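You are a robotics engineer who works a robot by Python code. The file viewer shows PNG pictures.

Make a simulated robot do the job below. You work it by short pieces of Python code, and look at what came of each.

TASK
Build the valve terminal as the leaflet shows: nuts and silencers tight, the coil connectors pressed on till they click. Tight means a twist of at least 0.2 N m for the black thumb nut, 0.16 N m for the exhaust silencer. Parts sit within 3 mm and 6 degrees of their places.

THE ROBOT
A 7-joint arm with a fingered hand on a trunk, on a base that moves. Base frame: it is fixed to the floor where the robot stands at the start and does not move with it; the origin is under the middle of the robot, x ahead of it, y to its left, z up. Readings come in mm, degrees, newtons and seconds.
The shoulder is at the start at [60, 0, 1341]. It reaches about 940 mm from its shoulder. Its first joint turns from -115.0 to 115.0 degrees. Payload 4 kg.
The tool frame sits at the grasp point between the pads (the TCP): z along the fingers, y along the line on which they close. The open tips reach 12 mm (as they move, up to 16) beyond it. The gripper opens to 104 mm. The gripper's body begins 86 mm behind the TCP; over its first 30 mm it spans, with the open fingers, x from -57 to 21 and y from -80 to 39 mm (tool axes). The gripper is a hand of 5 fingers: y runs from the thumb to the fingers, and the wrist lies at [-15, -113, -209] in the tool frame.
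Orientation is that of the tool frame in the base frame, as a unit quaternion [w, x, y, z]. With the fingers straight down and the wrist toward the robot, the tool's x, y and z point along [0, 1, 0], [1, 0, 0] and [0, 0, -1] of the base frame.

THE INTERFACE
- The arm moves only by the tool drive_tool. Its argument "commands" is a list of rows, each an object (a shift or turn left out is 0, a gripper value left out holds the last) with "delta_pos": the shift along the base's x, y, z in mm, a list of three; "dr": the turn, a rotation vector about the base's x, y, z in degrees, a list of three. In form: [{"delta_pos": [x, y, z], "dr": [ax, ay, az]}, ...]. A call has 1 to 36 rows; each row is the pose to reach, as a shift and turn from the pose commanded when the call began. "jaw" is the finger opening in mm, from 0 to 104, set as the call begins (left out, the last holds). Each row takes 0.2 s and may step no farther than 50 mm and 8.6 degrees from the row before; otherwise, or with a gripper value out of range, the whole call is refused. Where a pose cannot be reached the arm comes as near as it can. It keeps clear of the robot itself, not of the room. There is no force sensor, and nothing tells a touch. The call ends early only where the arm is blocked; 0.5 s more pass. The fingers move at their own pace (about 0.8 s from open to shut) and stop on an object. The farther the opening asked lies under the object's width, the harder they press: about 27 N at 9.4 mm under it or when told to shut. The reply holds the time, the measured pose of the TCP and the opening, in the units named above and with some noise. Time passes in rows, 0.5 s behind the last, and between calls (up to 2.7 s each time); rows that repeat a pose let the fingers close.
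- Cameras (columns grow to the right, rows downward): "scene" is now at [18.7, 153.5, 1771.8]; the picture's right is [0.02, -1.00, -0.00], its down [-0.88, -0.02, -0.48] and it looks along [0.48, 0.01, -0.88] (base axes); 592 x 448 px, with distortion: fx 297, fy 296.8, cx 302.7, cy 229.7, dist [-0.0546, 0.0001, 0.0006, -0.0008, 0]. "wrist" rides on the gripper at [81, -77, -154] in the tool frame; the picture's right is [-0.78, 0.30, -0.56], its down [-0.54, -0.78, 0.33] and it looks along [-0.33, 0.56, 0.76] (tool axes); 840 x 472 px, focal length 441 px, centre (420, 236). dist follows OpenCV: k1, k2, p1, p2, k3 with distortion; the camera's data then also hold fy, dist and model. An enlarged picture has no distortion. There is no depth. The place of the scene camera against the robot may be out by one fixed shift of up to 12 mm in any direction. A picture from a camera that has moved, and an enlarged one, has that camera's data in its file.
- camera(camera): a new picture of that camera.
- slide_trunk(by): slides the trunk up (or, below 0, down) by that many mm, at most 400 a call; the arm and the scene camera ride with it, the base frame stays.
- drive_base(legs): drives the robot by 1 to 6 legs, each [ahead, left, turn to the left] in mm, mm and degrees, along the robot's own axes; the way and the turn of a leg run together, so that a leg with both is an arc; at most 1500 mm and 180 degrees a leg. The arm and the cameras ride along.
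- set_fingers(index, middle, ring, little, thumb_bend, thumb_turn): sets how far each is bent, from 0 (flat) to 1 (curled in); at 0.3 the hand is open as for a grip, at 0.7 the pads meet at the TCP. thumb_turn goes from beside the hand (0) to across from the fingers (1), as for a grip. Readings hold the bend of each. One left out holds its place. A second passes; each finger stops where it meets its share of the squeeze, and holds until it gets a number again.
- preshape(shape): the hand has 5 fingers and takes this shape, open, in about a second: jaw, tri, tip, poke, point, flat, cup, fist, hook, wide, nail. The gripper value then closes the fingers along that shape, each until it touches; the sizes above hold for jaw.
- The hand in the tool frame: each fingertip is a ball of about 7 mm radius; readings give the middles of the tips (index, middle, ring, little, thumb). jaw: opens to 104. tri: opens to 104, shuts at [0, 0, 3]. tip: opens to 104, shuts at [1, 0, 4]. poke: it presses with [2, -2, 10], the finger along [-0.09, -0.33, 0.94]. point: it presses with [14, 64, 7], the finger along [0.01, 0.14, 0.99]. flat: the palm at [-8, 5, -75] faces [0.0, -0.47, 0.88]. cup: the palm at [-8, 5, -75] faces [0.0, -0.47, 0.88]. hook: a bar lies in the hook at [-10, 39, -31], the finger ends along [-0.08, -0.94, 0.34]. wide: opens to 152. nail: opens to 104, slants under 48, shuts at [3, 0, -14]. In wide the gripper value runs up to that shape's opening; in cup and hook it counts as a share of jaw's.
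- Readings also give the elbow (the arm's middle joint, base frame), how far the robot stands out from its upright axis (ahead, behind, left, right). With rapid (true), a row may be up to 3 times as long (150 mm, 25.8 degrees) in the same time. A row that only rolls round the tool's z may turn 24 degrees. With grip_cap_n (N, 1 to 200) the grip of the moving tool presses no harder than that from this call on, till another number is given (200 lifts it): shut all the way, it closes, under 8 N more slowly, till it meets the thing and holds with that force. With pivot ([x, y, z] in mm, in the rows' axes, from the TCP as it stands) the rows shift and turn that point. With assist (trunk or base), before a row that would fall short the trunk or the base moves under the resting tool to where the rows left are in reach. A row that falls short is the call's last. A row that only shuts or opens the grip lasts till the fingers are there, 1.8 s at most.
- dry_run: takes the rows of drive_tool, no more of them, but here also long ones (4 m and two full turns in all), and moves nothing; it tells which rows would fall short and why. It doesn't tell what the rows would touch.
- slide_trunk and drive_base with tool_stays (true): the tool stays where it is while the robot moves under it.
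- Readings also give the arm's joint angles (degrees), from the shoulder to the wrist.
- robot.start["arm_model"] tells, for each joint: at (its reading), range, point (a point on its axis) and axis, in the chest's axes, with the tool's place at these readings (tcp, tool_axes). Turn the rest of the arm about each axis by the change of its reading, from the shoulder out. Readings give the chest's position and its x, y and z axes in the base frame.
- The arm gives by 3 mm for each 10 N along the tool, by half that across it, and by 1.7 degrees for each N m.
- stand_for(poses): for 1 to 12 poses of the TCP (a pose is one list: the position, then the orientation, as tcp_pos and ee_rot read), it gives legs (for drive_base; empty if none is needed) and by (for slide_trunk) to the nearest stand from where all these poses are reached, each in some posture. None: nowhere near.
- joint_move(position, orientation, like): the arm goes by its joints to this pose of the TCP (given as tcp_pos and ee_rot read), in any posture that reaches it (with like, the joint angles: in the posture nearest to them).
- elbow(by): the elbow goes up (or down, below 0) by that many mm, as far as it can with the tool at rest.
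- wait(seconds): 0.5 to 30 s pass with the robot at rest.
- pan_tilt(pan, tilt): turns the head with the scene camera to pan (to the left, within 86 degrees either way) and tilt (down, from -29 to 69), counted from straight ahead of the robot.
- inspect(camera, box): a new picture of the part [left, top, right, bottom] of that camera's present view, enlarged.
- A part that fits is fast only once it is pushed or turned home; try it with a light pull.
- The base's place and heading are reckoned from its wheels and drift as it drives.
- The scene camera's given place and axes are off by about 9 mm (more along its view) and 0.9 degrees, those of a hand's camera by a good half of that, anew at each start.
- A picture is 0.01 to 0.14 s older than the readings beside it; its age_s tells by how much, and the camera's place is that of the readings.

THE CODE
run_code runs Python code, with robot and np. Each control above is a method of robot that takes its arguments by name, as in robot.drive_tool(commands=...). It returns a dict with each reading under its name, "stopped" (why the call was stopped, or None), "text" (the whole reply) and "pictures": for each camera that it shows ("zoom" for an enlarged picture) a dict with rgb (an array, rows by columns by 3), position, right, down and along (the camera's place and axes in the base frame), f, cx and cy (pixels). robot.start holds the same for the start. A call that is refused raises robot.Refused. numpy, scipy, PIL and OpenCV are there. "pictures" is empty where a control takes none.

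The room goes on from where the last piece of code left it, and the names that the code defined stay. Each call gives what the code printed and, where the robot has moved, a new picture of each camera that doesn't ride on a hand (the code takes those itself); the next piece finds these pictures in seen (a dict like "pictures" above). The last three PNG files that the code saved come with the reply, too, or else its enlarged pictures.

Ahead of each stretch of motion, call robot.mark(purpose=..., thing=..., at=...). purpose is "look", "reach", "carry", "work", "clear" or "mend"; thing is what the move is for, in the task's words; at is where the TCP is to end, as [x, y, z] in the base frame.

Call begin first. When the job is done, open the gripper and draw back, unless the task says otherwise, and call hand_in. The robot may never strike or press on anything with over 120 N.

Request:
begin()

```text
The code runs in /workdir/runs/start0.
time_s: 0.0
tcp_pos: [404.7, -233.8, 1063.7]
ee_rot: [0.0, 0.707, 0.707, 0.0]
gripper_width: 103.5
shape: jaw
bend: [0.3, 0.3, 0.3, 0.3, 0.3, 0.97]
fingertips: [[5.7, 57.7, 3.6], [-10.7, 59.7, 4.1], [-28.8, 59.4, 0.1], [-43.2, 56.8, -19.1], [0.1, -59.4, 2.0]]
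joint angles: [55.5, 41.3, 9.6, 121.0, -71.5, -22.2, 25.3]
elbow: [192.6, -193.5, 1602.7]
trunk travel left (down, up): [-921.0, 69.0]
robot x, y, heading: [-0.9, -1.5, 0.0]
stands out: [481.0, 276.0, 276.0, 301.0]
chest position: [1.3, -0.9, 1341.2]
chest axes: [[1.0, 0.0, -0.001], [0.0, 1.0, 0.0005], [0.001, -0.0005, 1.0]]
head pan, tilt: [1.1, 61.4]
at 0 s; pictures: scene
```

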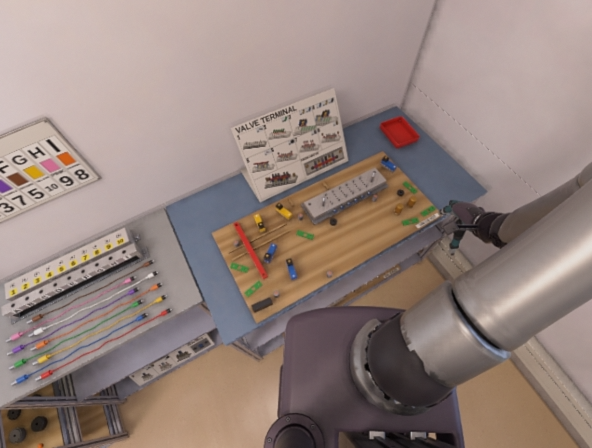

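```python
from PIL import Image
import cv2, json
print(robot.start.keys())
print({k:v for k,v in robot.start.items() if k not in ('pictures','text')})
p=robot.start['pictures']['scene']
print({k:v for k,v in p.items() if k!='rgb'})
def save(pic,name):
    Image.fromarray(np.asarray(pic['rgb']).astype(np.uint8)).save(name)
r=robot.inspect(camera='scene',box=[225,80,355,205])
z=r['pictures']['zoom']; print(z['rgb'].shape,{k:v for k,v in z.items() if k!='rgb'})
save(z,'a.png')
r=robot.inspect(camera='scene',box=[205,140,455,330])
z=r['pictures']['zoom']; print(z['rgb'].shape)
save(z,'b.png')
```

```text
dict_keys(['stopped', 'text', 'time_s', 'tcp_pos', 'ee_rot', 'gripper_width', 'shape', 'bend', 'fingertips', 'joint angles', 'elbow', 'trunk travel left (down, up)', 'robot x, y, heading', 'stands out', 'chest position', 'chest axes', 'head pan, tilt', 'pictures', 'arm_model'])
{'stopped': None, 'time_s': 0.0, 'tcp_pos': [404.7, -233.8, 1063.7], 'ee_rot': [0.0, 0.707, 0.707, 0.0], 'gripper_width': 103.5, 'shape': 'jaw', 'bend': [0.3, 0.3, 0.3, 0.3, 0.3, 0.97], 'fingertips': [[5.7, 57.7, 3.6], [-10.7, 59.7, 4.1], [-28.8, 59.4, 0.1], [-43.2, 56.8, -19.1], [0.1, -59.4, 2.0]], 'joint angles': [55.5, 41.3, 9.6, 121.0, -71.5, -22.2, 25.3], 'elbow': [192.6, -193.5, 1602.7], 'trunk travel left (down, up)': [-921.0, 69.0], 'robot x, y, heading': [-0.9, -1.5, 0.0], 'stands out': [481.0, 276.0, 276.0, 301.0], 'chest position': [1.3, -0.9, 1341.2], 'chest axes': [[1.0, 0.0, -0.001], [0.0, 1.0, 0.0005], [0.001, -0.0005, 1.0]], 'head pan, tilt': [1.1, 61.4], 'arm_model': {'at': [55.5, 41.26, 9.64, 121.03, -71.5, -22.16, 25.27], 'range': [[-112.0, 112.0], [-18.0, 155.0], [-147.0, 147.0], [2.0, 152.0], [-164.0, 164.0], [-115.0, 115.0], [-172.0, 172.0]], 'point': [[58.8, 0.6, -99.8], [58.7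, 0.6, 0.2], [97.8, -56.4, 79.2], [189.2, -189.5, 263.5], [221.2, -207.7, 157.7], [289.4, -246.3, -67.0], [331.6, -246.4, -122.8]], 'axis': [[0.001, -0.0005, -1.0], [0.8241, 0.5664, 0.0005], [0.3728, -0.5431, 0.7524], [0.7411, 0.6621, 0.1108], [0.2863, -0.1625, -0.9443], [-0.3407, 0.9038, -0.2588], [0.6029, -0.0012, -0.7978]], 'slides': [False, False, False, False, False, False, False], 'tcp': [403.1, -231.7, -276.1], 'tool_axes': [[-0.0001, 1.0, -0.0015], [1.0, 0.0001, 0.0014], [0.0014, -0.0015, -1.0]]}}
{'position': array([  18.7,  153.5, 1771.8]), 'right': array([ 1.880e-02, -9.998e-01, -5.000e-04]), 'down': array([-0.878 , -0.0163, -0.4784]), 'along': array([ 0.4783,  0.0094, -0.8781]), 'f': 297.0, 'cx': 302.7, 'cy': 229.7, 'fy': 296.8, 'dist': array([-0.0546,  0.0001,  0.0006, -0.0008,  0.    ]), 'model': 'radial', 'age_s': 0.038}
(450, 592, 3) {'position': array([  18.7,  153.5, 1771.8]), 'right': array([ 1.880e-02, -9.998e-01, -5.000e-04]), 'down': array([-0.878 , -0.0163, -0.4784]), 'along': array([ 0.4783,  0.0094, -0.8781]), 'f': 1045.0, 'cx': 341.3, 'cy': 537.2, 'age_s': 0.038}
(450, 592, 3)
at 0 s; pictures: a.png, b.png
```

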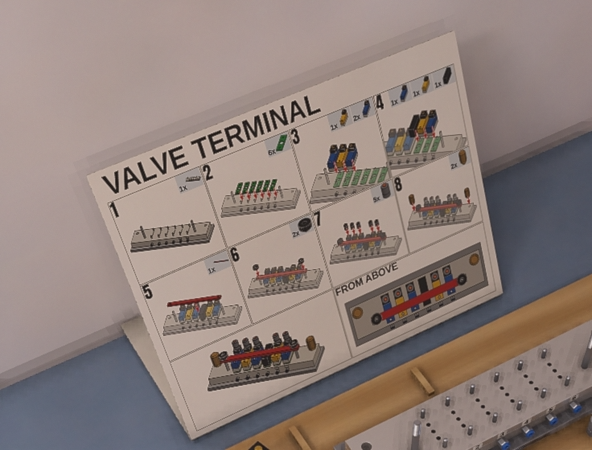

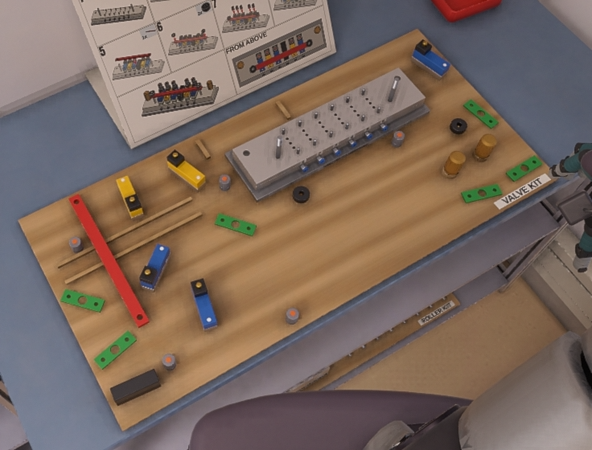

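```python
def zoom(box,name=None,cam='scene',up=1):
    r=robot.inspect(camera=cam,box=box)
    z=r['pictures']['zoom']
    if name:
        im=Image.fromarray(np.asarray(z['rgb']).astype(np.uint8))
        if up!=1: im=im.resize((int(im.width*up),int(im.height*up)),Image.LANCZOS)
        im.save(name)
    return z
z=zoom([232,105,298,155],'a.png',up=2);print(z['f'])
z=zoom([280,88,346,138],'b.png',up=2)
z=zoom([245,148,311,198],'c.png',up=2)
```

```text
2601.2
at 0 s; pictures: a.png, b.png, c.png
```

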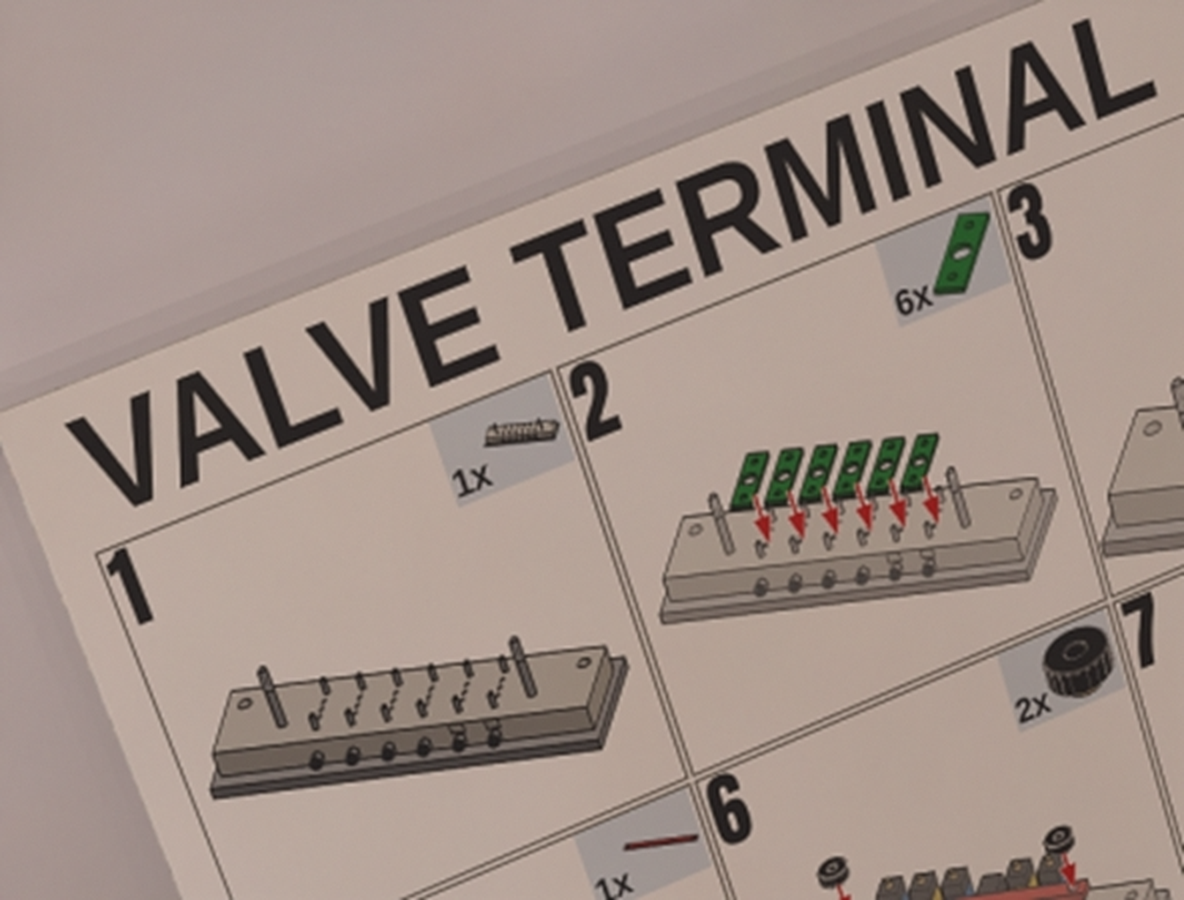

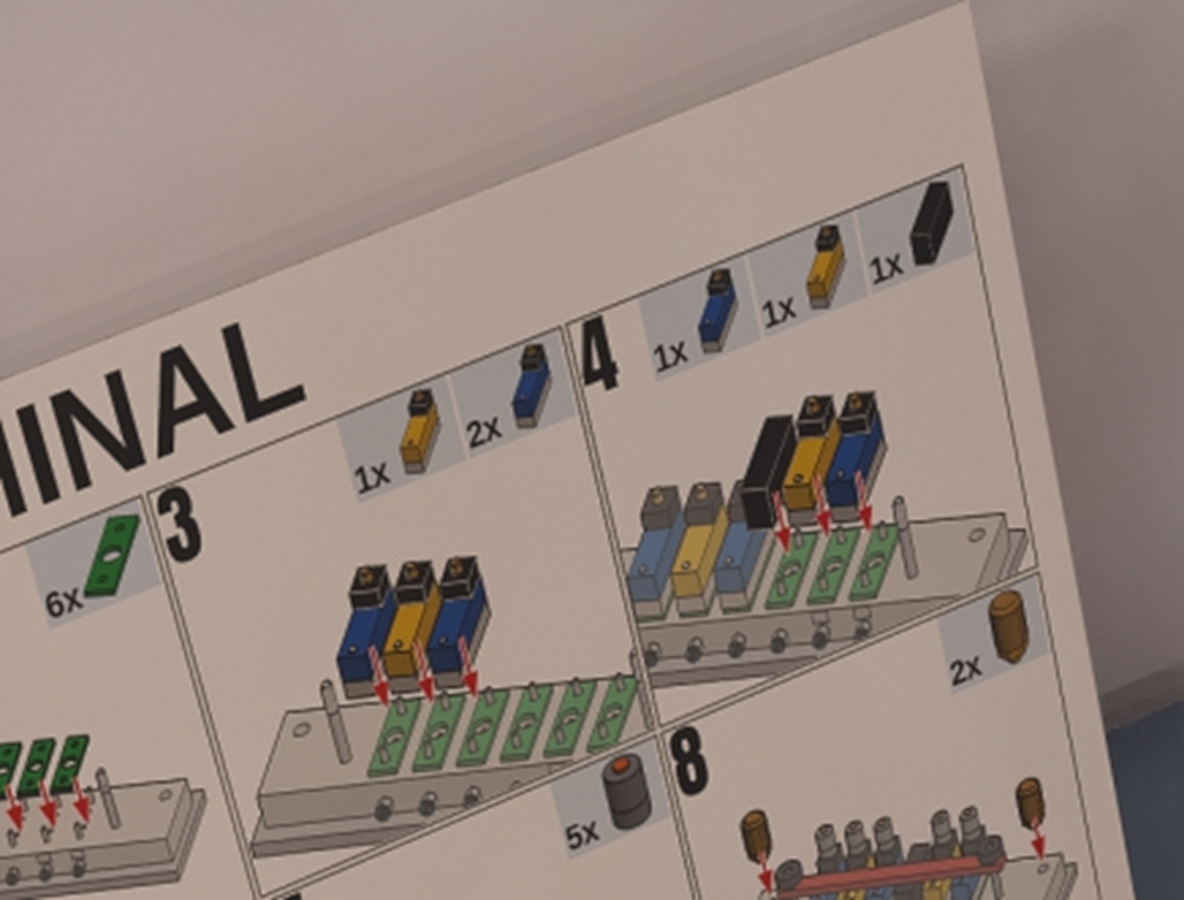

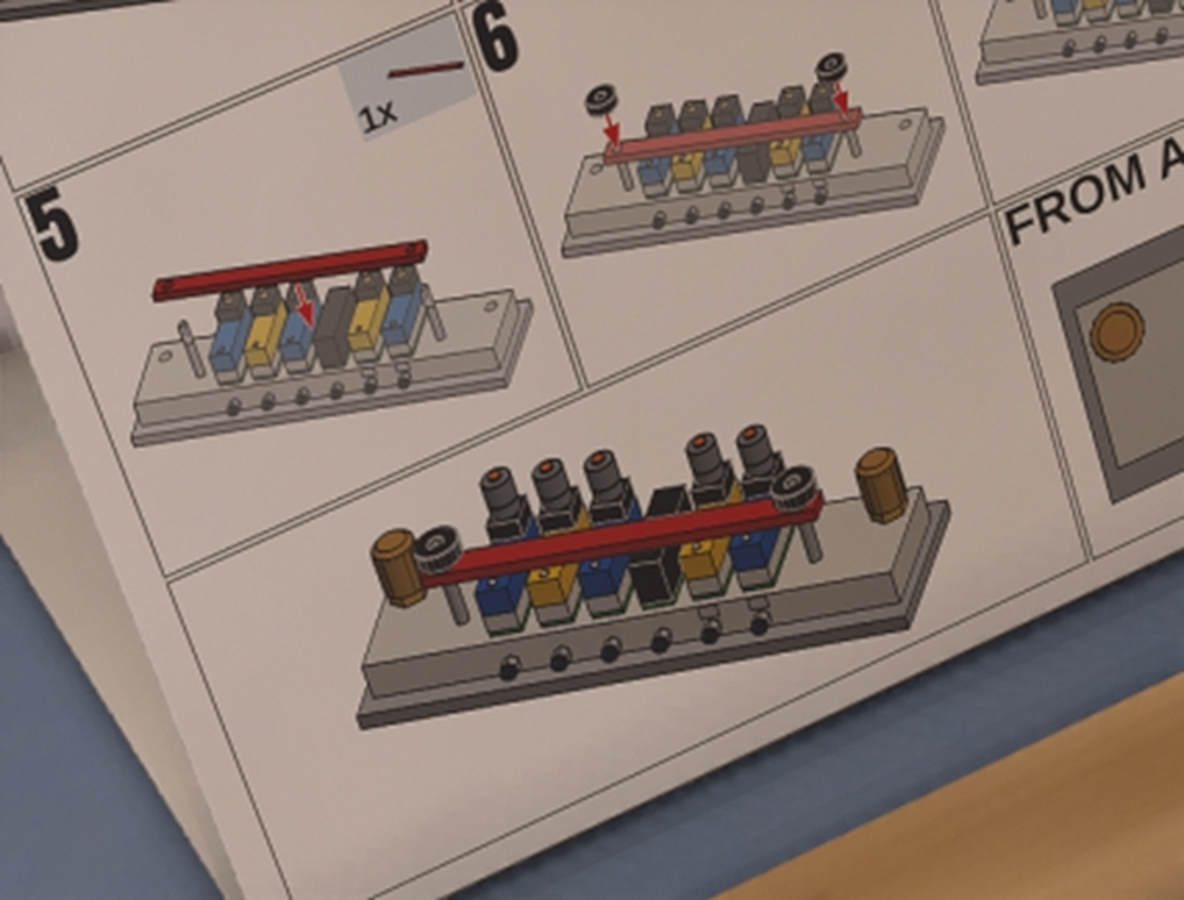

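```python
z=zoom([294,140,354,185],'a.png',up=2);print(z['f'])
z=zoom([285,118,345,163],'b.png',up=2)
z=zoom([295,160,395,235],'c.png',up=2)
```

```text
2910.6
at 0 s; pictures: a.png, b.png, c.png
```

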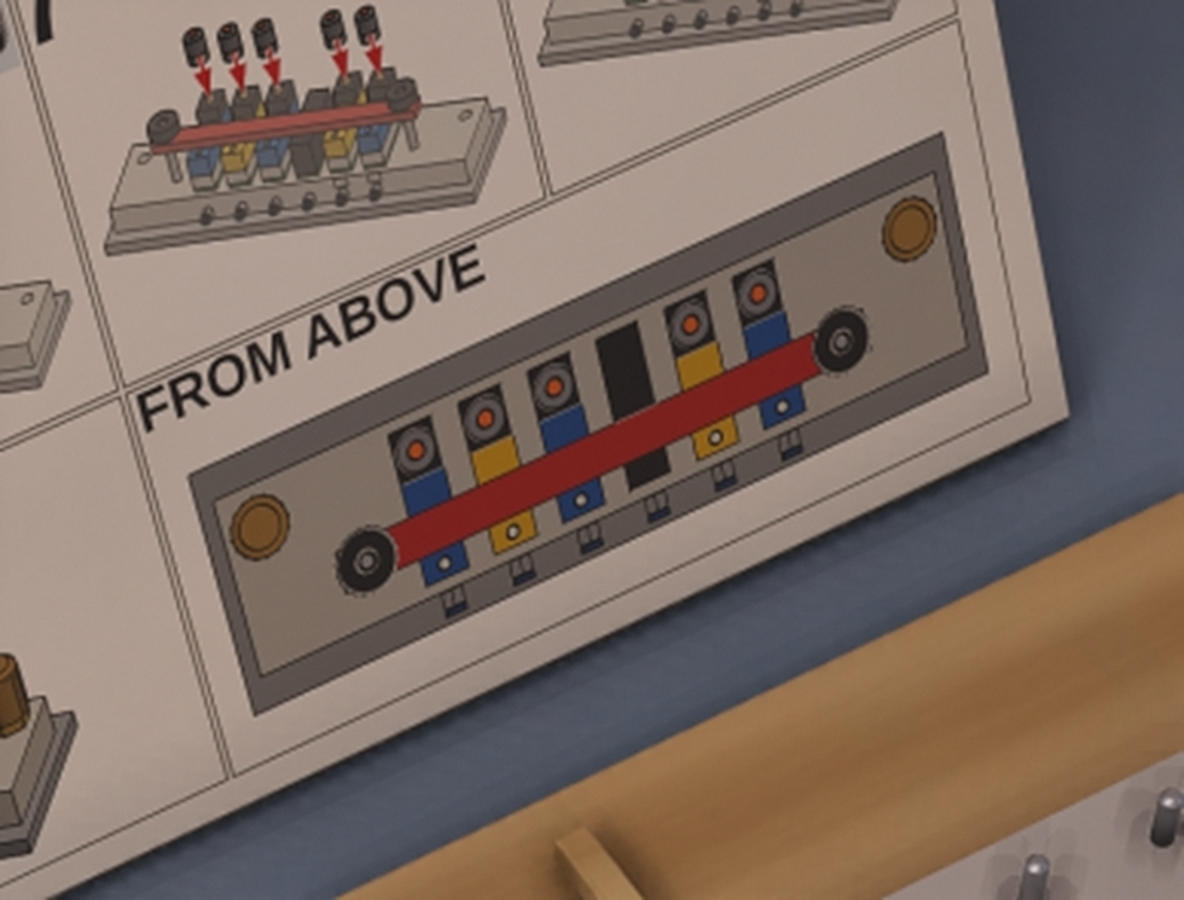

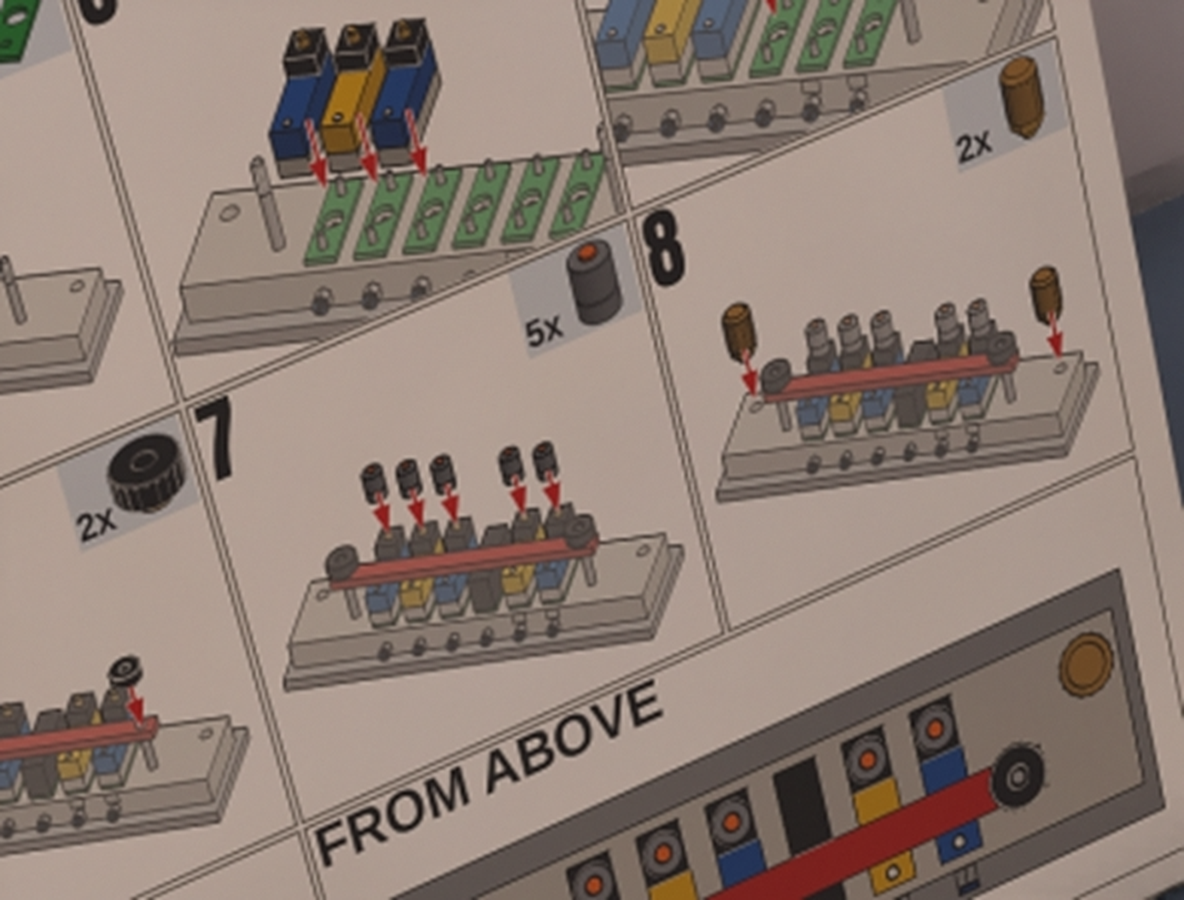

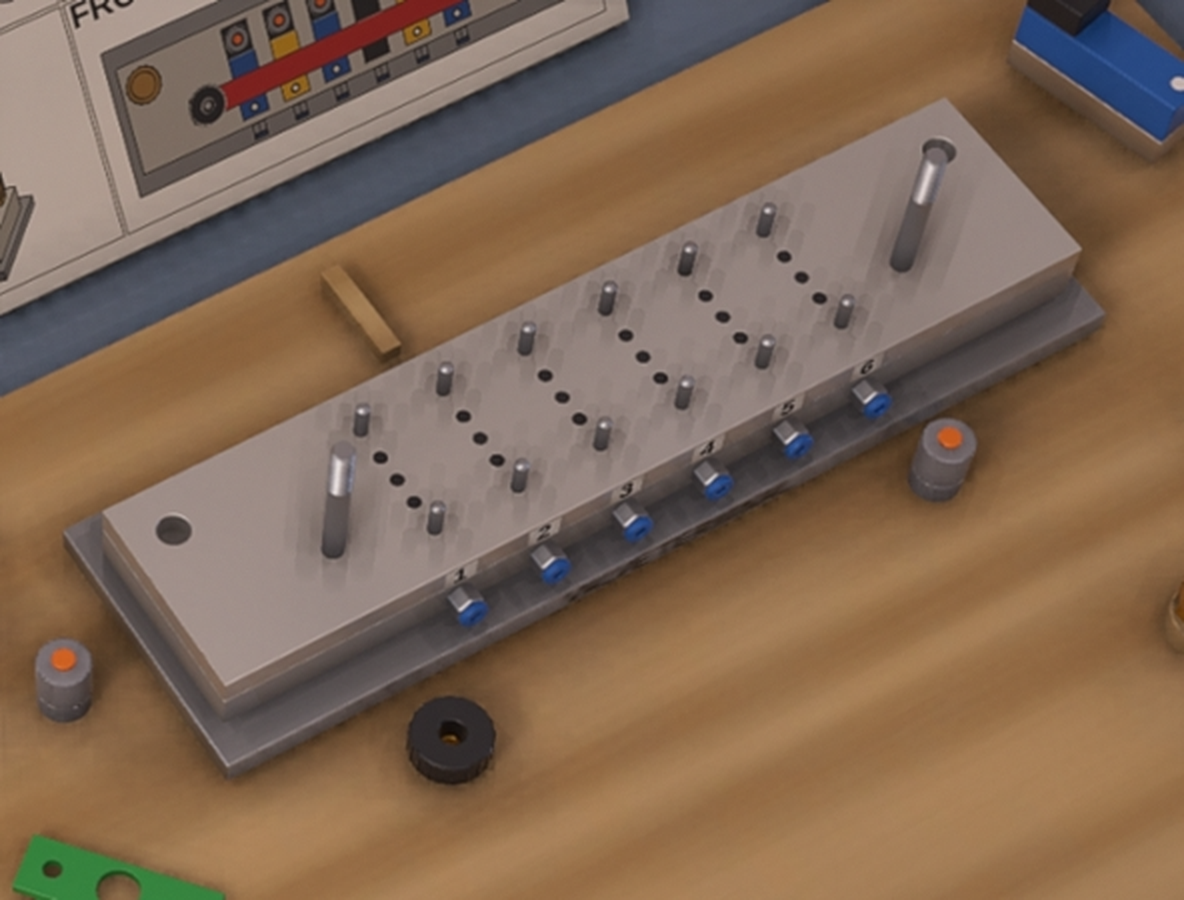

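```python
z=zoom([210,195,310,270],'a.png',up=2);print(z['f'])
z=zoom([220,250,320,325],'b.png',up=2)
z=zoom([360,150,460,232],'c.png',up=2)
```

```text
1749.1
at 0 s; pictures: a.png, b.png, c.png
```

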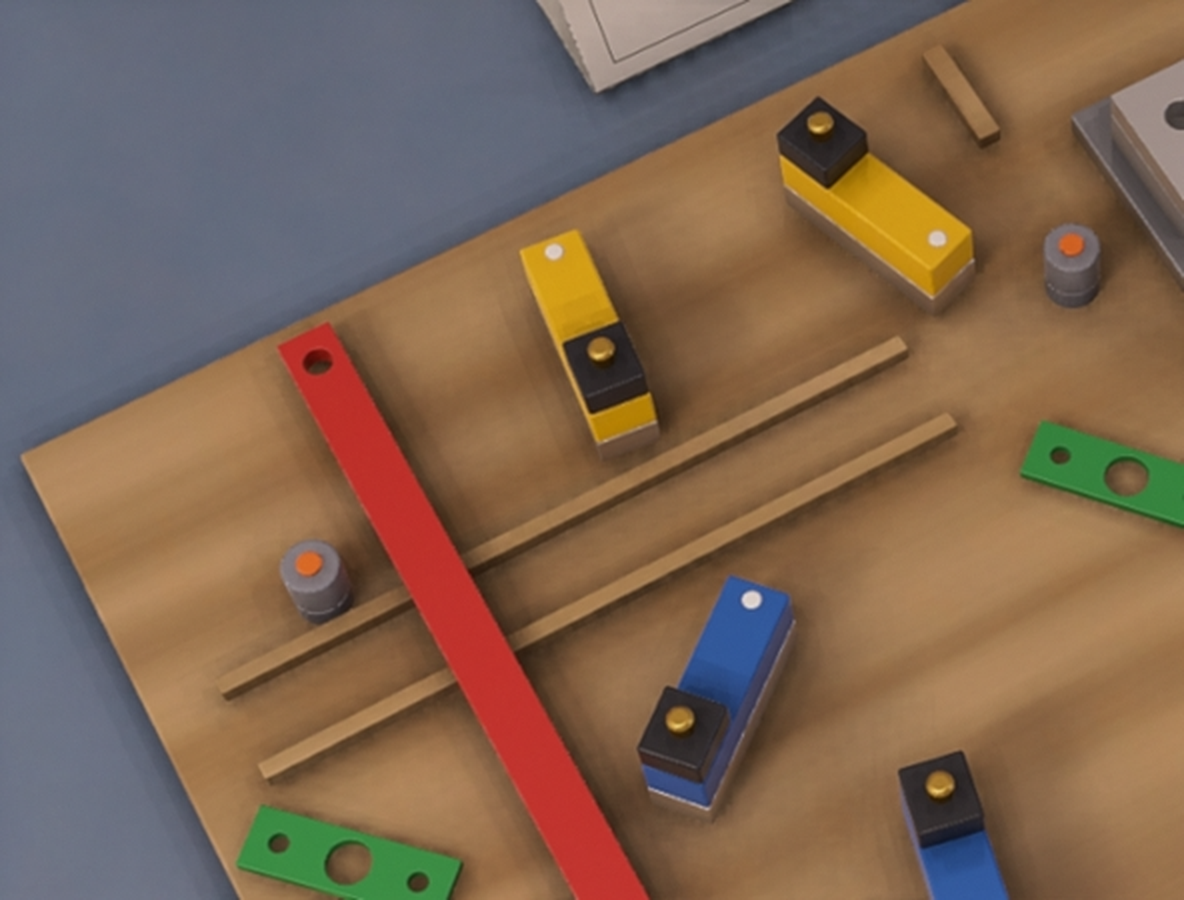

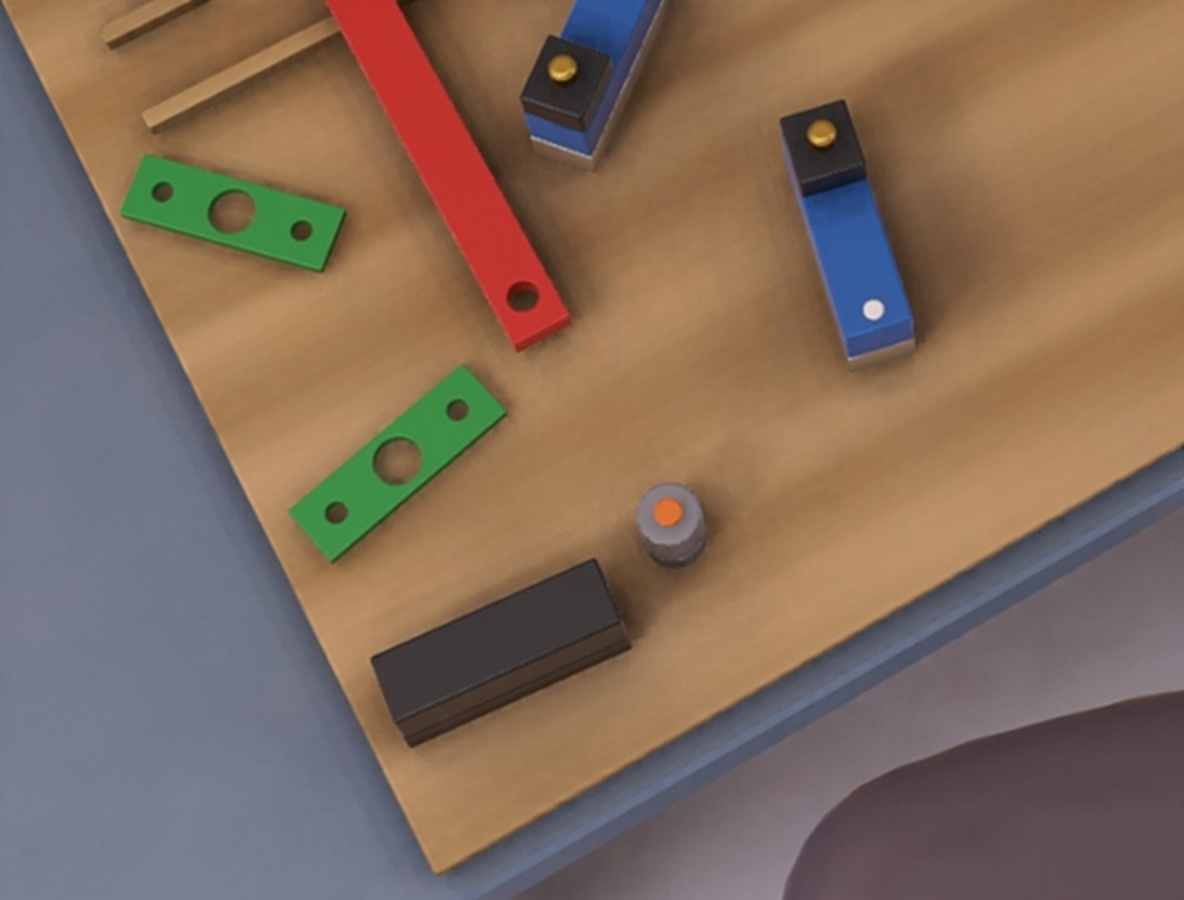

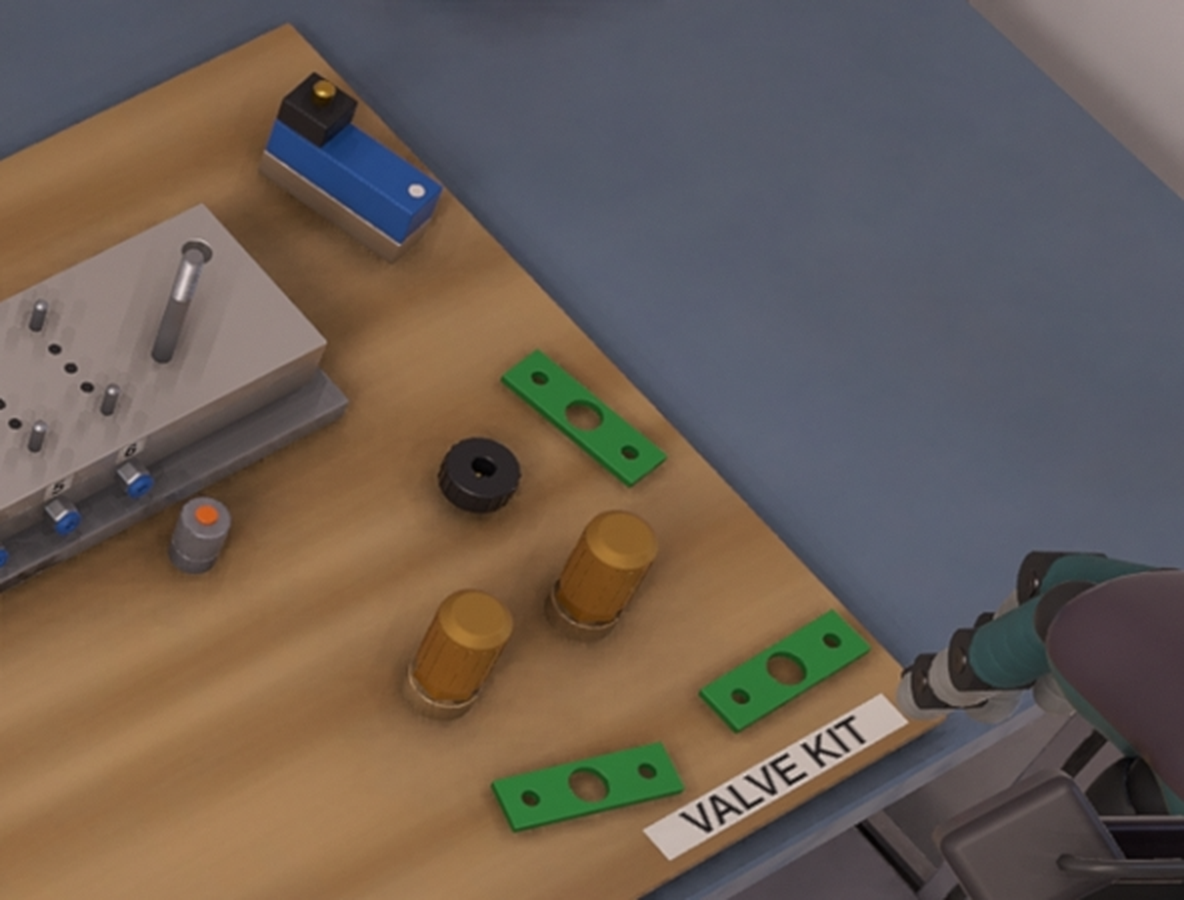

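```python
r=robot.camera(camera='wrist')
print(r['text'])
w0=r['pictures']['wrist']; save(w0,'a.png')
print({k:v for k,v in w0.items() if k!='rgb'})
r=robot.camera(camera='scene'); s0=r['pictures']['scene']
Image.fromarray(s0['rgb']).resize((1184,896),Image.LANCZOS).save('b.png')
import time
```

```text
taken
{'position': array([ 327.4, -150.5, 1218.5]), 'right': array([ 0.2961, -0.7767,  0.5558]), 'down': array([-0.7769, -0.5345, -0.333 ]), 'along': array([ 0.5557, -0.3332, -0.7616]), 'f': 440.7, 'cx': 420.0, 'cy': 236.0, 'age_s': 0.025}
at 0 s; pictures: a.png, b.png
```

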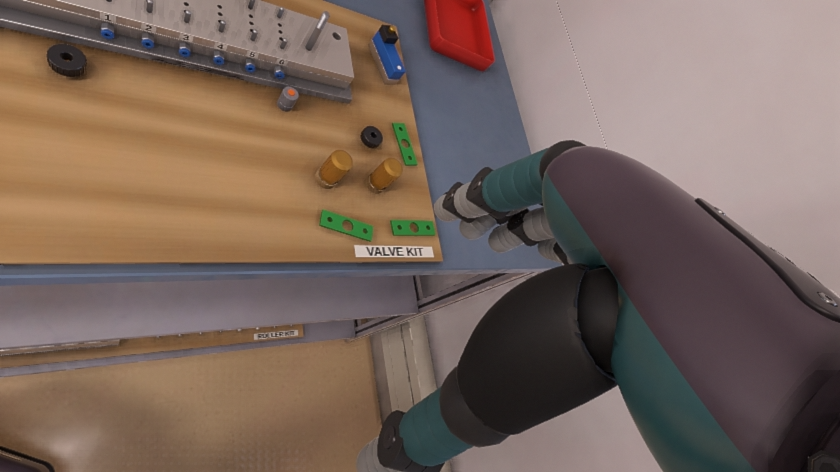

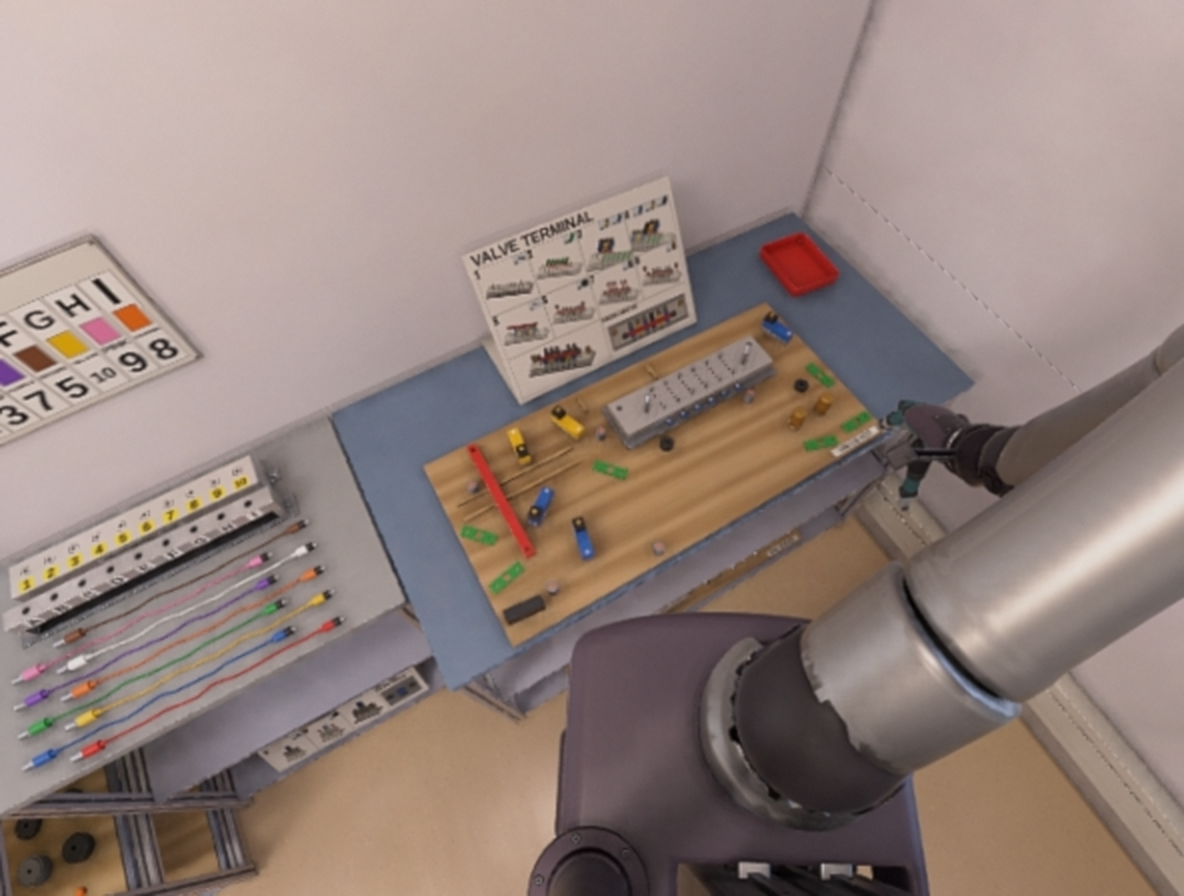

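```python
wz1=zoom([290,110,450,270],'a.png',cam='wrist'); print(wz1['rgb'].shape,{k:v for k,v in wz1.items() if k!='rgb'})
wz2=zoom([210,0,420,118],'b.png',cam='wrist'); print(wz2['rgb'].shape,wz2['f'])
wz3=zoom([20,0,230,118],'c.png',cam='wrist'); print(wz3['rgb'].shape,wz3['f'])
```

```text
(472, 840, 3) {'position': array([ 327.4, -150.5, 1218.5]), 'right': array([ 0.2961, -0.7767,  0.5558]), 'down': array([-0.7769, -0.5345, -0.333 ]), 'along': array([ 0.5557, -0.3332, -0.7616]), 'f': 1300.1, 'cx': 567.5, 'cy': 371.7, 'age_s': 0.025}
(472, 840, 3) 1762.9
(472, 840, 3) 1762.9
at 0 s; pictures: a.png, b.png, c.png
```

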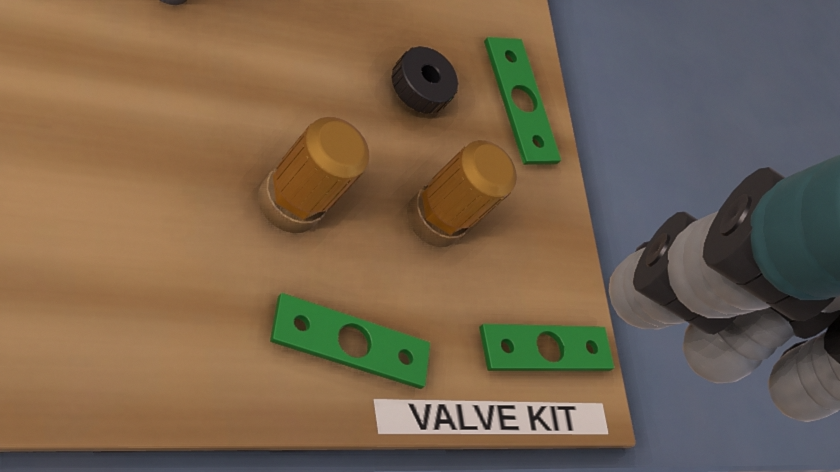

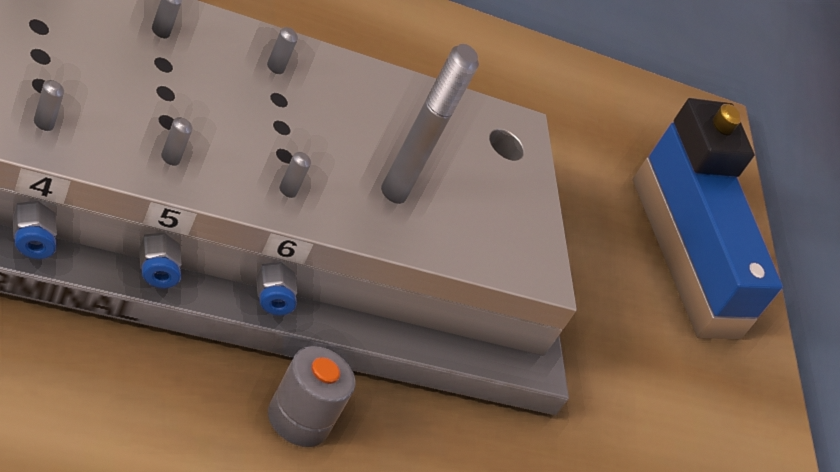

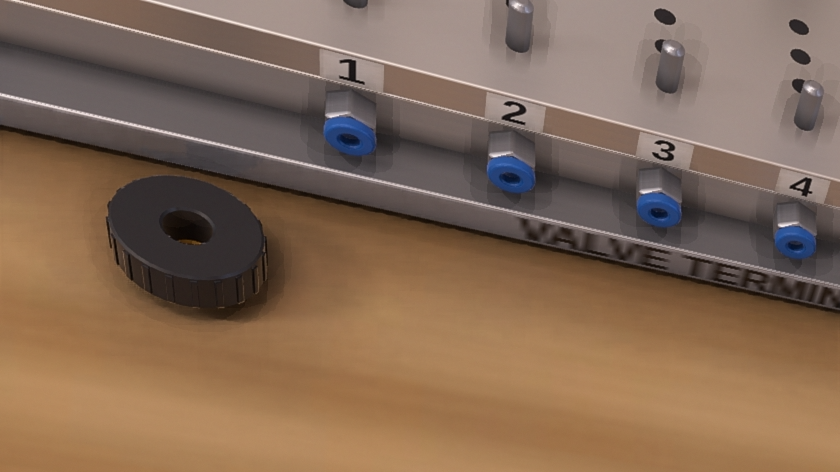

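```python
from scipy.spatial.transform import Rotation as Rot
from scipy.optimize import least_squares
np.set_printoptions(precision=2,suppress=True,linewidth=160)
def ray(p,u,v,up=1):
    if up!=1: u=(u+0.5)/up-0.5; v=(v+0.5)/up-0.5
    x=(u-p['cx'])/p['f']; y=(v-p['cy'])/p.get('fy',p['f'])
    if 'dist' in p:
        xy=cv2.undistortPoints(np.array([[[x,y]]],float),np.eye(3),np.array(p['dist'],float))[0,0]; x,y=xy
    d=np.array(p['along'])+x*np.array(p['right'])+y*np.array(p['down'])
    return np.array(p['position'],float),d/np.linalg.norm(d)
def proj(p,X):
    X=np.atleast_2d(X)-p['position']
    zc=X@p['along']; x=X@p['right']/zc; y=X@p['down']/zc
    if 'dist' in p:
        k1,k2,p1,p2,k3=p['dist']; r2=x*x+y*y; s=1+k1*r2+k2*r2*r2
        x,y=x*s+2*p1*x*y+p2*(r2+2*x*x), y*s+p1*(r2+2*y*y)+2*p2*x*y
    return np.stack([p['cx']+p['f']*x,p['cy']+p.get('fy',p['f'])*y],1)
def tri(rays):
    A=np.zeros((3,3));b=np.zeros(3)
    for o,d in rays:
        M=np.eye(3)-np.outer(d,d);A+=M;b+=M@o
    X=np.linalg.solve(A,b)
    return X,[np.linalg.norm(np.cross(X-o,d)) for o,d in rays]
def onz(p,u,v,z,up=1):
    o,d=ray(p,u,v,up); return o+d*(z-o[2])/d[2]
sz3=z
for n,a,b,w in [('A',(584,414),(524,98),wz1),('A1',(540,378),(511,56),wz1),('A2',(629,452),(538,141),wz1),('B',(786,668),(550,346),wz1),('B1',(740,696),(507,346),wz1),('B2',(831,640),(592,347),wz1),('C',(588,784),(354,340),wz1),('C1',(530,798),(302,323),wz1),('C2',(647,771),(406,356),wz1),
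  ('port',(197,251),(506,145),wz2),('c1',(203,205),(546,114),wz2),('c2',(326,343),(576,309),wz2),('dot6',(71,368),(282,128),wz2),('led',(206,515),(326,370),wz2),('white',(416,190),(757,270),wz2),('gold',(324,90),(729,116),wz2),('nut',(484,466),(431,73),wz1),('sil1',(475,617),(337,146),wz1),('sil2',(623,537),(490,167),wz1),('stud',(192,257),(464,54),wz2),('pin',(112,391),(301,159),wz2)]:
    X,e=tri([ray(sz3,*a,up=2),ray(w,*b)]); print(n,X,np.array(e))
```

```text
A [ 756.17 -270.14  793.15] [3.67 3.67]
A1 [ 772.37 -255.75  793.64] [3.76 3.76]
A2 [ 738.91 -284.47  793.51] [3.27 3.27]
B [ 639.9  -323.22  800.96] [2.06 2.06]
B1 [ 628.58 -305.67  799.39] [1.97 1.97]
B2 [ 655.62 -343.93  796.23] [2. 2.]
C [ 591.44 -246.88  798.16] [1.97 1.97]
C1 [ 586.7  -226.63  795.75] [2.01 2.01]
C2 [ 596.05 -267.4   800.92] [1.53 1.53]
port [ 805.44 -122.01  822.52] [5.33 5.33]
c1 [ 826.85 -126.01  824.32] [5.01 5.01]
c2 [ 762.77 -166.03  824.18] [4.02 4.02]
dot6 [749.37 -70.98 822.36] [4.94 4.94]
led [ 692.33 -118.13  812.18] [3.92 3.92]
white [ 842.23 -210.2   817.72] [4.89 4.89]
gold [ 876.85 -174.43  833.65] [5.64 5.64]
nut [ 721.43 -224.27  806.18] [3.55 3.55]
sil1 [ 633.88 -200.62  837.67] [3.05 3.05]
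sil2 [ 668.48 -256.49  838.71] [2.98 2.98]
stud [ 756.39 -103.82  878.54] [4.87 4.87]
pin [729.73 -82.24 835.47] [4.34 4.34]
at 0 s; pictures: none, as the robot has not moved
```

```python
def rectify(p,z,x0,x1,y0,y1,res=1.0,origin=(0,0),ang=0):
    # image: up = +x', left = +y' of frame (origin,ang)
    xs=np.arange(x1,x0,-res); ys=np.arange(y1,y0,-res)
    X,Y=np.meshgrid(xs,ys,indexing='ij')
    c,s=np.cos(np.radians(ang)),np.sin(np.radians(ang))
    P=np.stack([origin[0]+c*X.ravel()-s*Y.ravel(),origin[1]+s*X.ravel()+c*Y.ravel(),np.full(X.size,z)],1)
    uv=proj(p,P).reshape(X.shape+(2,)).astype(np.float32)
    return cv2.remap(np.asarray(p['rgb']).astype(np.uint8),uv[...,0],uv[...,1],cv2.INTER_CUBIC)
for n,uv,zz in [('board FL',(513,646),790),('board BL',(424,466),790),('board BR',(768,302),790),('board FR',(886,432),790),('table FL',(452,690),778),('table FR',(972,381),778),('table BR',(795,212),778),('table BL',(330,414),778),('leaf L',(521,404),778),('leaf R',(696,323),778),('chest FL',(580,632),1180),('chest FR',(800,618),1180)]:
    print(n,onz(s0,*uv,zz,up=2))
im=rectify(s0,790,-100,1200,-700,800,1.5)
Image.fromarray(im).save('a.png')
```

```text
board FL [208.06 307.6  790.  ]
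board BL [534.15 505.76 790.  ]
board BR [ 960.42 -189.06  790.  ]
board FR [ 626.09 -383.46  790.  ]
table FL [139.29 400.5  778.  ]
table FR [ 764.19 -604.32  778.  ]
table BR [1281.03 -299.32  778.  ]
table BL [655.26 721.6  778.  ]
leaf L [685.01 337.28 778.  ]
leaf R [905.46 -26.86 778.  ]
chest FL [ 147.76  181.64 1180.  ]
chest FR [ 164.67  -37.61 1180.  ]
at 0 s; pictures: a.png
```

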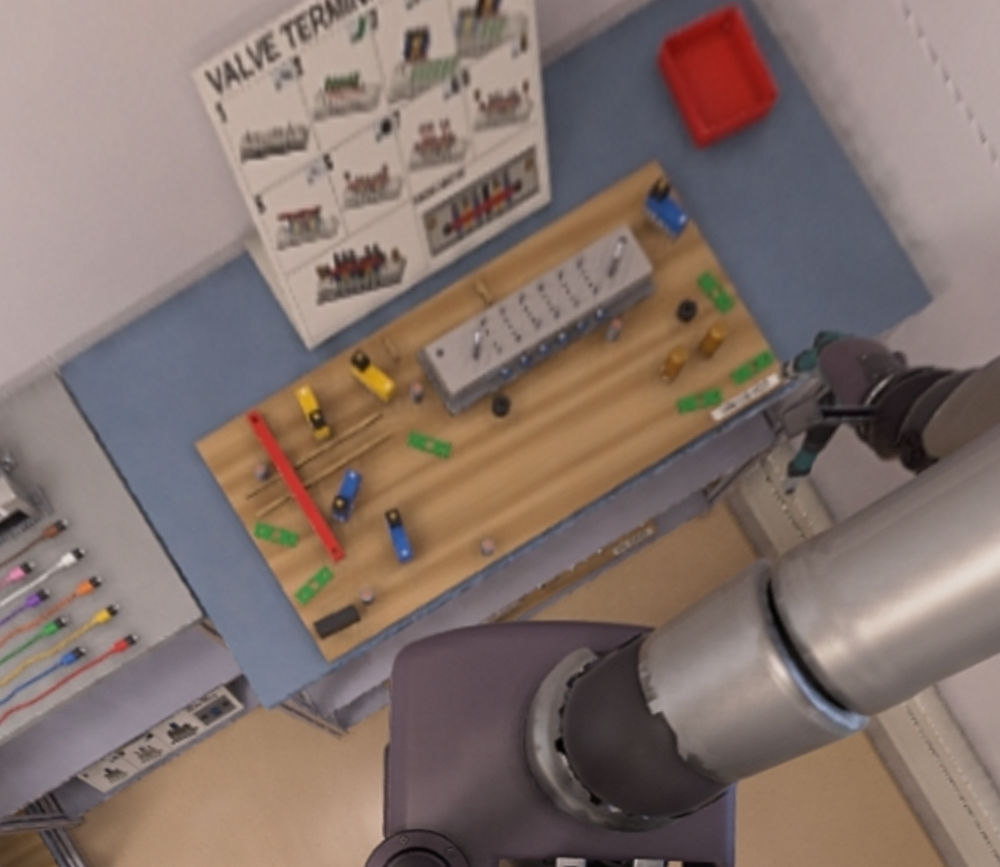

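```python
AM=robot.start['arm_model']
q0=np.array(AM['at']); AP=np.array(AM['point']); AX=np.array(AM['axis']); AX/=np.linalg.norm(AX,axis=1)[:,None]
QR=np.array(AM['range'])
T0=np.eye(4); T0[:3,:3]=np.array(AM['tool_axes']).T; T0[:3,3]=AM['tcp']
def rodr(a,t):
    K=np.array([[0,-a[2],a[1]],[a[2],0,-a[0]],[-a[1],a[0],0]]); return np.eye(3)+np.sin(t)*K+(1-np.cos(t))*K@K
def fk(q,full=False):
    T=np.eye(4); ax=[];pt=[]
    for i in range(7):
        ax.append(T[:3,:3]@AX[i]); pt.append(T[:3,:3]@AP[i]+T[:3,3])
        R=rodr(AX[i],np.radians(q[i]-q0[i])); E=np.eye(4);E[:3,:3]=R;E[:3,3]=AP[i]-R@AP[i]; T=T@E
    T=T@T0
    return (T,np.array(ax),np.array(pt)) if full else T
def ik(P,R,q,it=60,elbow_up=True):
    q=np.array(q,float)
    for k in range(it):
        T,ax,pt=fk(q,True)
        e=np.r_[P-T[:3,3],200*Rot.from_matrix(R@T[:3,:3].T).as_rotvec()]
        J=np.vstack([np.cross(ax,T[:3,3]-pt).T,200*ax.T])
        Ji=J.T@np.linalg.inv(J@J.T+100*np.eye(6))
        dq=Ji@e
        if elbow_up and k<it-10:
            g=np.zeros(7); g[:3]=np.cross(ax[:3],pt[3]-pt[:3])[:,2]/350*0.3
            dq+= (np.eye(7)-Ji@J)@g
        m=np.abs(dq).max(); 
        if m>0.3: dq*=0.3/m
        q=np.clip(q+np.degrees(dq),QR[:,0],QR[:,1])
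    T=fk(q); e=np.r_[P-T[:3,3],200*Rot.from_matrix(R@T[:3,:3].T).as_rotvec()]
    return q,np.linalg.norm(e)
def Rdown(yaw):
    # tool z down, tool y at heading yaw (deg)
    c,s=np.cos(np.radians(yaw)),np.sin(np.radians(yaw))
    y=np.array([c,s,0]);zz=np.array([0,0,-1.]);return np.stack([np.cross(y,zz),y,zz],1)
TH=31.3
def toUV(P): 
    c,s=np.cos(np.radians(TH)),np.sin(np.radians(TH)); return np.array([c*P[0]+s*P[1],-s*P[0]+c*P[1]])
items={'gA':(820,375),'gB':(857,422),'gC':(821,443),'gD':(610,469),'gE':(479,536),'gF':(507,577),'y1':(519,446),'y2':(567,423),'b1':(541,505),'b2':(583,538),'b3':(777,327),'k':(523,611),'bar':(502,502),'n1':(667,443),'n2':(801,385),'s1':(797,419),'s2':(823,404),'c1':(474,487),'c2':(601,433),'c3':(749,396),'c4':(553,588),'c5':(658,548),'studL':(646,411),'studR':(744,362),'portL':(619,408),'portR':(750,342)}
for n,uv in items.items():
    P=onz(s0,*uv,822 if n[:4] in('stud','port') else 800,up=2); print(n,P[:2],toUV(P))
for sh in (1341,1200,1100,1000):
    print('shoulder',sh)
    for tgt in [(600,0,880),(600,-100,880),(520,380,800),(650,-380,800),(380,380,800)]:
        out=[]
        for sgn in (1,-1):
            q,e=ik(np.array(tgt)-[0,0,sh],Rdown(0),[0,45,0,100,0,-20,0])
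            last=None
            for y in range(0,230,10):
                q,e=ik(np.array(tgt)-[0,0,sh],Rdown(sgn*y),q,it=25)
                if e>2:break
                last=sgn*y
            out.append(last)
        print('  ',tgt,out)
```

```text
gA [ 753.63 -269.3 ] [ 504.04 -621.64]
gB [ 641.57 -324.76] [ 379.47 -610.8 ]
gC [ 592.48 -245.76] [ 378.57 -517.8 ]
gD [529.02 155.97] [ 533.06 -141.57]
gE [392.55 382.59] [534.18 122.97]
gF [319.87 326.46] [442.92 112.76]
y1 [574.93 328.59] [661.97 -17.92]
y2 [627.77 240.46] [ 661.33 -120.68]
b1 [453.9  278.33] [532.44   2.01]
b2 [392.49 200.81] [439.69 -32.32]
b3 [ 879.21 -196.47] [ 649.18 -624.65]
k [262.84 294.64] [377.66 115.21]
bar [458.42 348.9 ] [572.96  59.96]
n1 [586.66  48.88] [ 526.67 -263.02]
n2 [ 727.53 -226.36] [ 504.05 -571.38]
s1 [ 645.84 -206.84] [ 444.39 -512.27]
s2 [ 682.33 -263.97] [ 445.89 -580.04]
c1 [487.35 403.14] [625.86  91.27]
c2 [606.42 174.36] [ 608.75 -166.06]
c3 [ 698.12 -117.89] [ 535.26 -463.42]
c4 [302.54 247.66] [387.17  54.44]
c5 [376.45  70.7 ] [ 358.39 -135.16]
studL [643.79  89.16] [ 596.41 -258.28]
studR [ 765.66 -109.95] [ 597.1  -491.72]
portL [649.66 140.73] [ 628.22 -217.26]
portR [ 817.76 -127.4 ] [ 632.56 -533.7 ]
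shoulder 1341
   (600, 0, 880) [150, -170]
   (600, -100, 880) [130, -160]
   (520, 380, 800) [120, -60]
   (650, -380, 800) [None, None]
   (380, 380, 800) [220, -220]
shoulder 1200
   (600, 0, 880) [170, -160]
   (600, -100, 880) [160, -180]
   (520, 380, 800) [150, -90]
   (650, -380, 800) [30, -110]
   (380, 380, 800) [220, -220]
shoulder 1100
   (600, 0, 880) [170, -170]
   (600, -100, 880) [160, -180]
   (520, 380, 800) [170, -110]
   (650, -380, 800) [40, -120]
   (380, 380, 800) [220, -220]
shoulder 1000
   (600, 0, 880) [170, -170]
   (600, -100, 880) [140, -170]
   (520, 380, 800) [170, -110]
   (650, -380, 800) [40, -120]
   (380, 380, 800) [220, -220]
at 0 s; pictures: none, as the robot has not moved
```

```python
robot.mark(purpose='reach',thing='valve kit board',at=[634,-263,1064])
r=robot.drive_base(legs=[[87,-312,31.3]])
print(r['text'])
```

```text
time_s: 2.5
tcp_pos: [630.4, -256.1, 1064.0]
ee_rot: [0.0, 0.491, 0.871, -0.001]
gripper_width: 103.5
shape: jaw
bend: [0.3, 0.3, 0.3, 0.3, 0.3, 0.97]
fingertips: [[5.7, 57.7, 3.6], [-10.7, 59.7, 4.1], [-28.8, 59.4, 0.1], [-43.2, 56.8, -19.1], [0.1, -59.4, 2.0]]
joint angles: [55.6, 41.3, 9.7, 121.0, -71.8, -22.1, 25.5]
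elbow: [424.0, -330.3, 1605.3]
trunk travel left (down, up): [-921.0, 69.0]
robot x, y, heading: [167.9, -267.0, 31.3]
stands out: [481.0, 276.0, 276.0, 302.0]
chest position: [162.9, -267.0, 1341.3]
chest axes: [[0.8556, 0.5176, -0.0011], [-0.5176, 0.8556, 0.0007], [0.0013, -0.0001, 1.0]]
head pan, tilt: [1.1, 61.4]
at 3 s; pictures: scene
```

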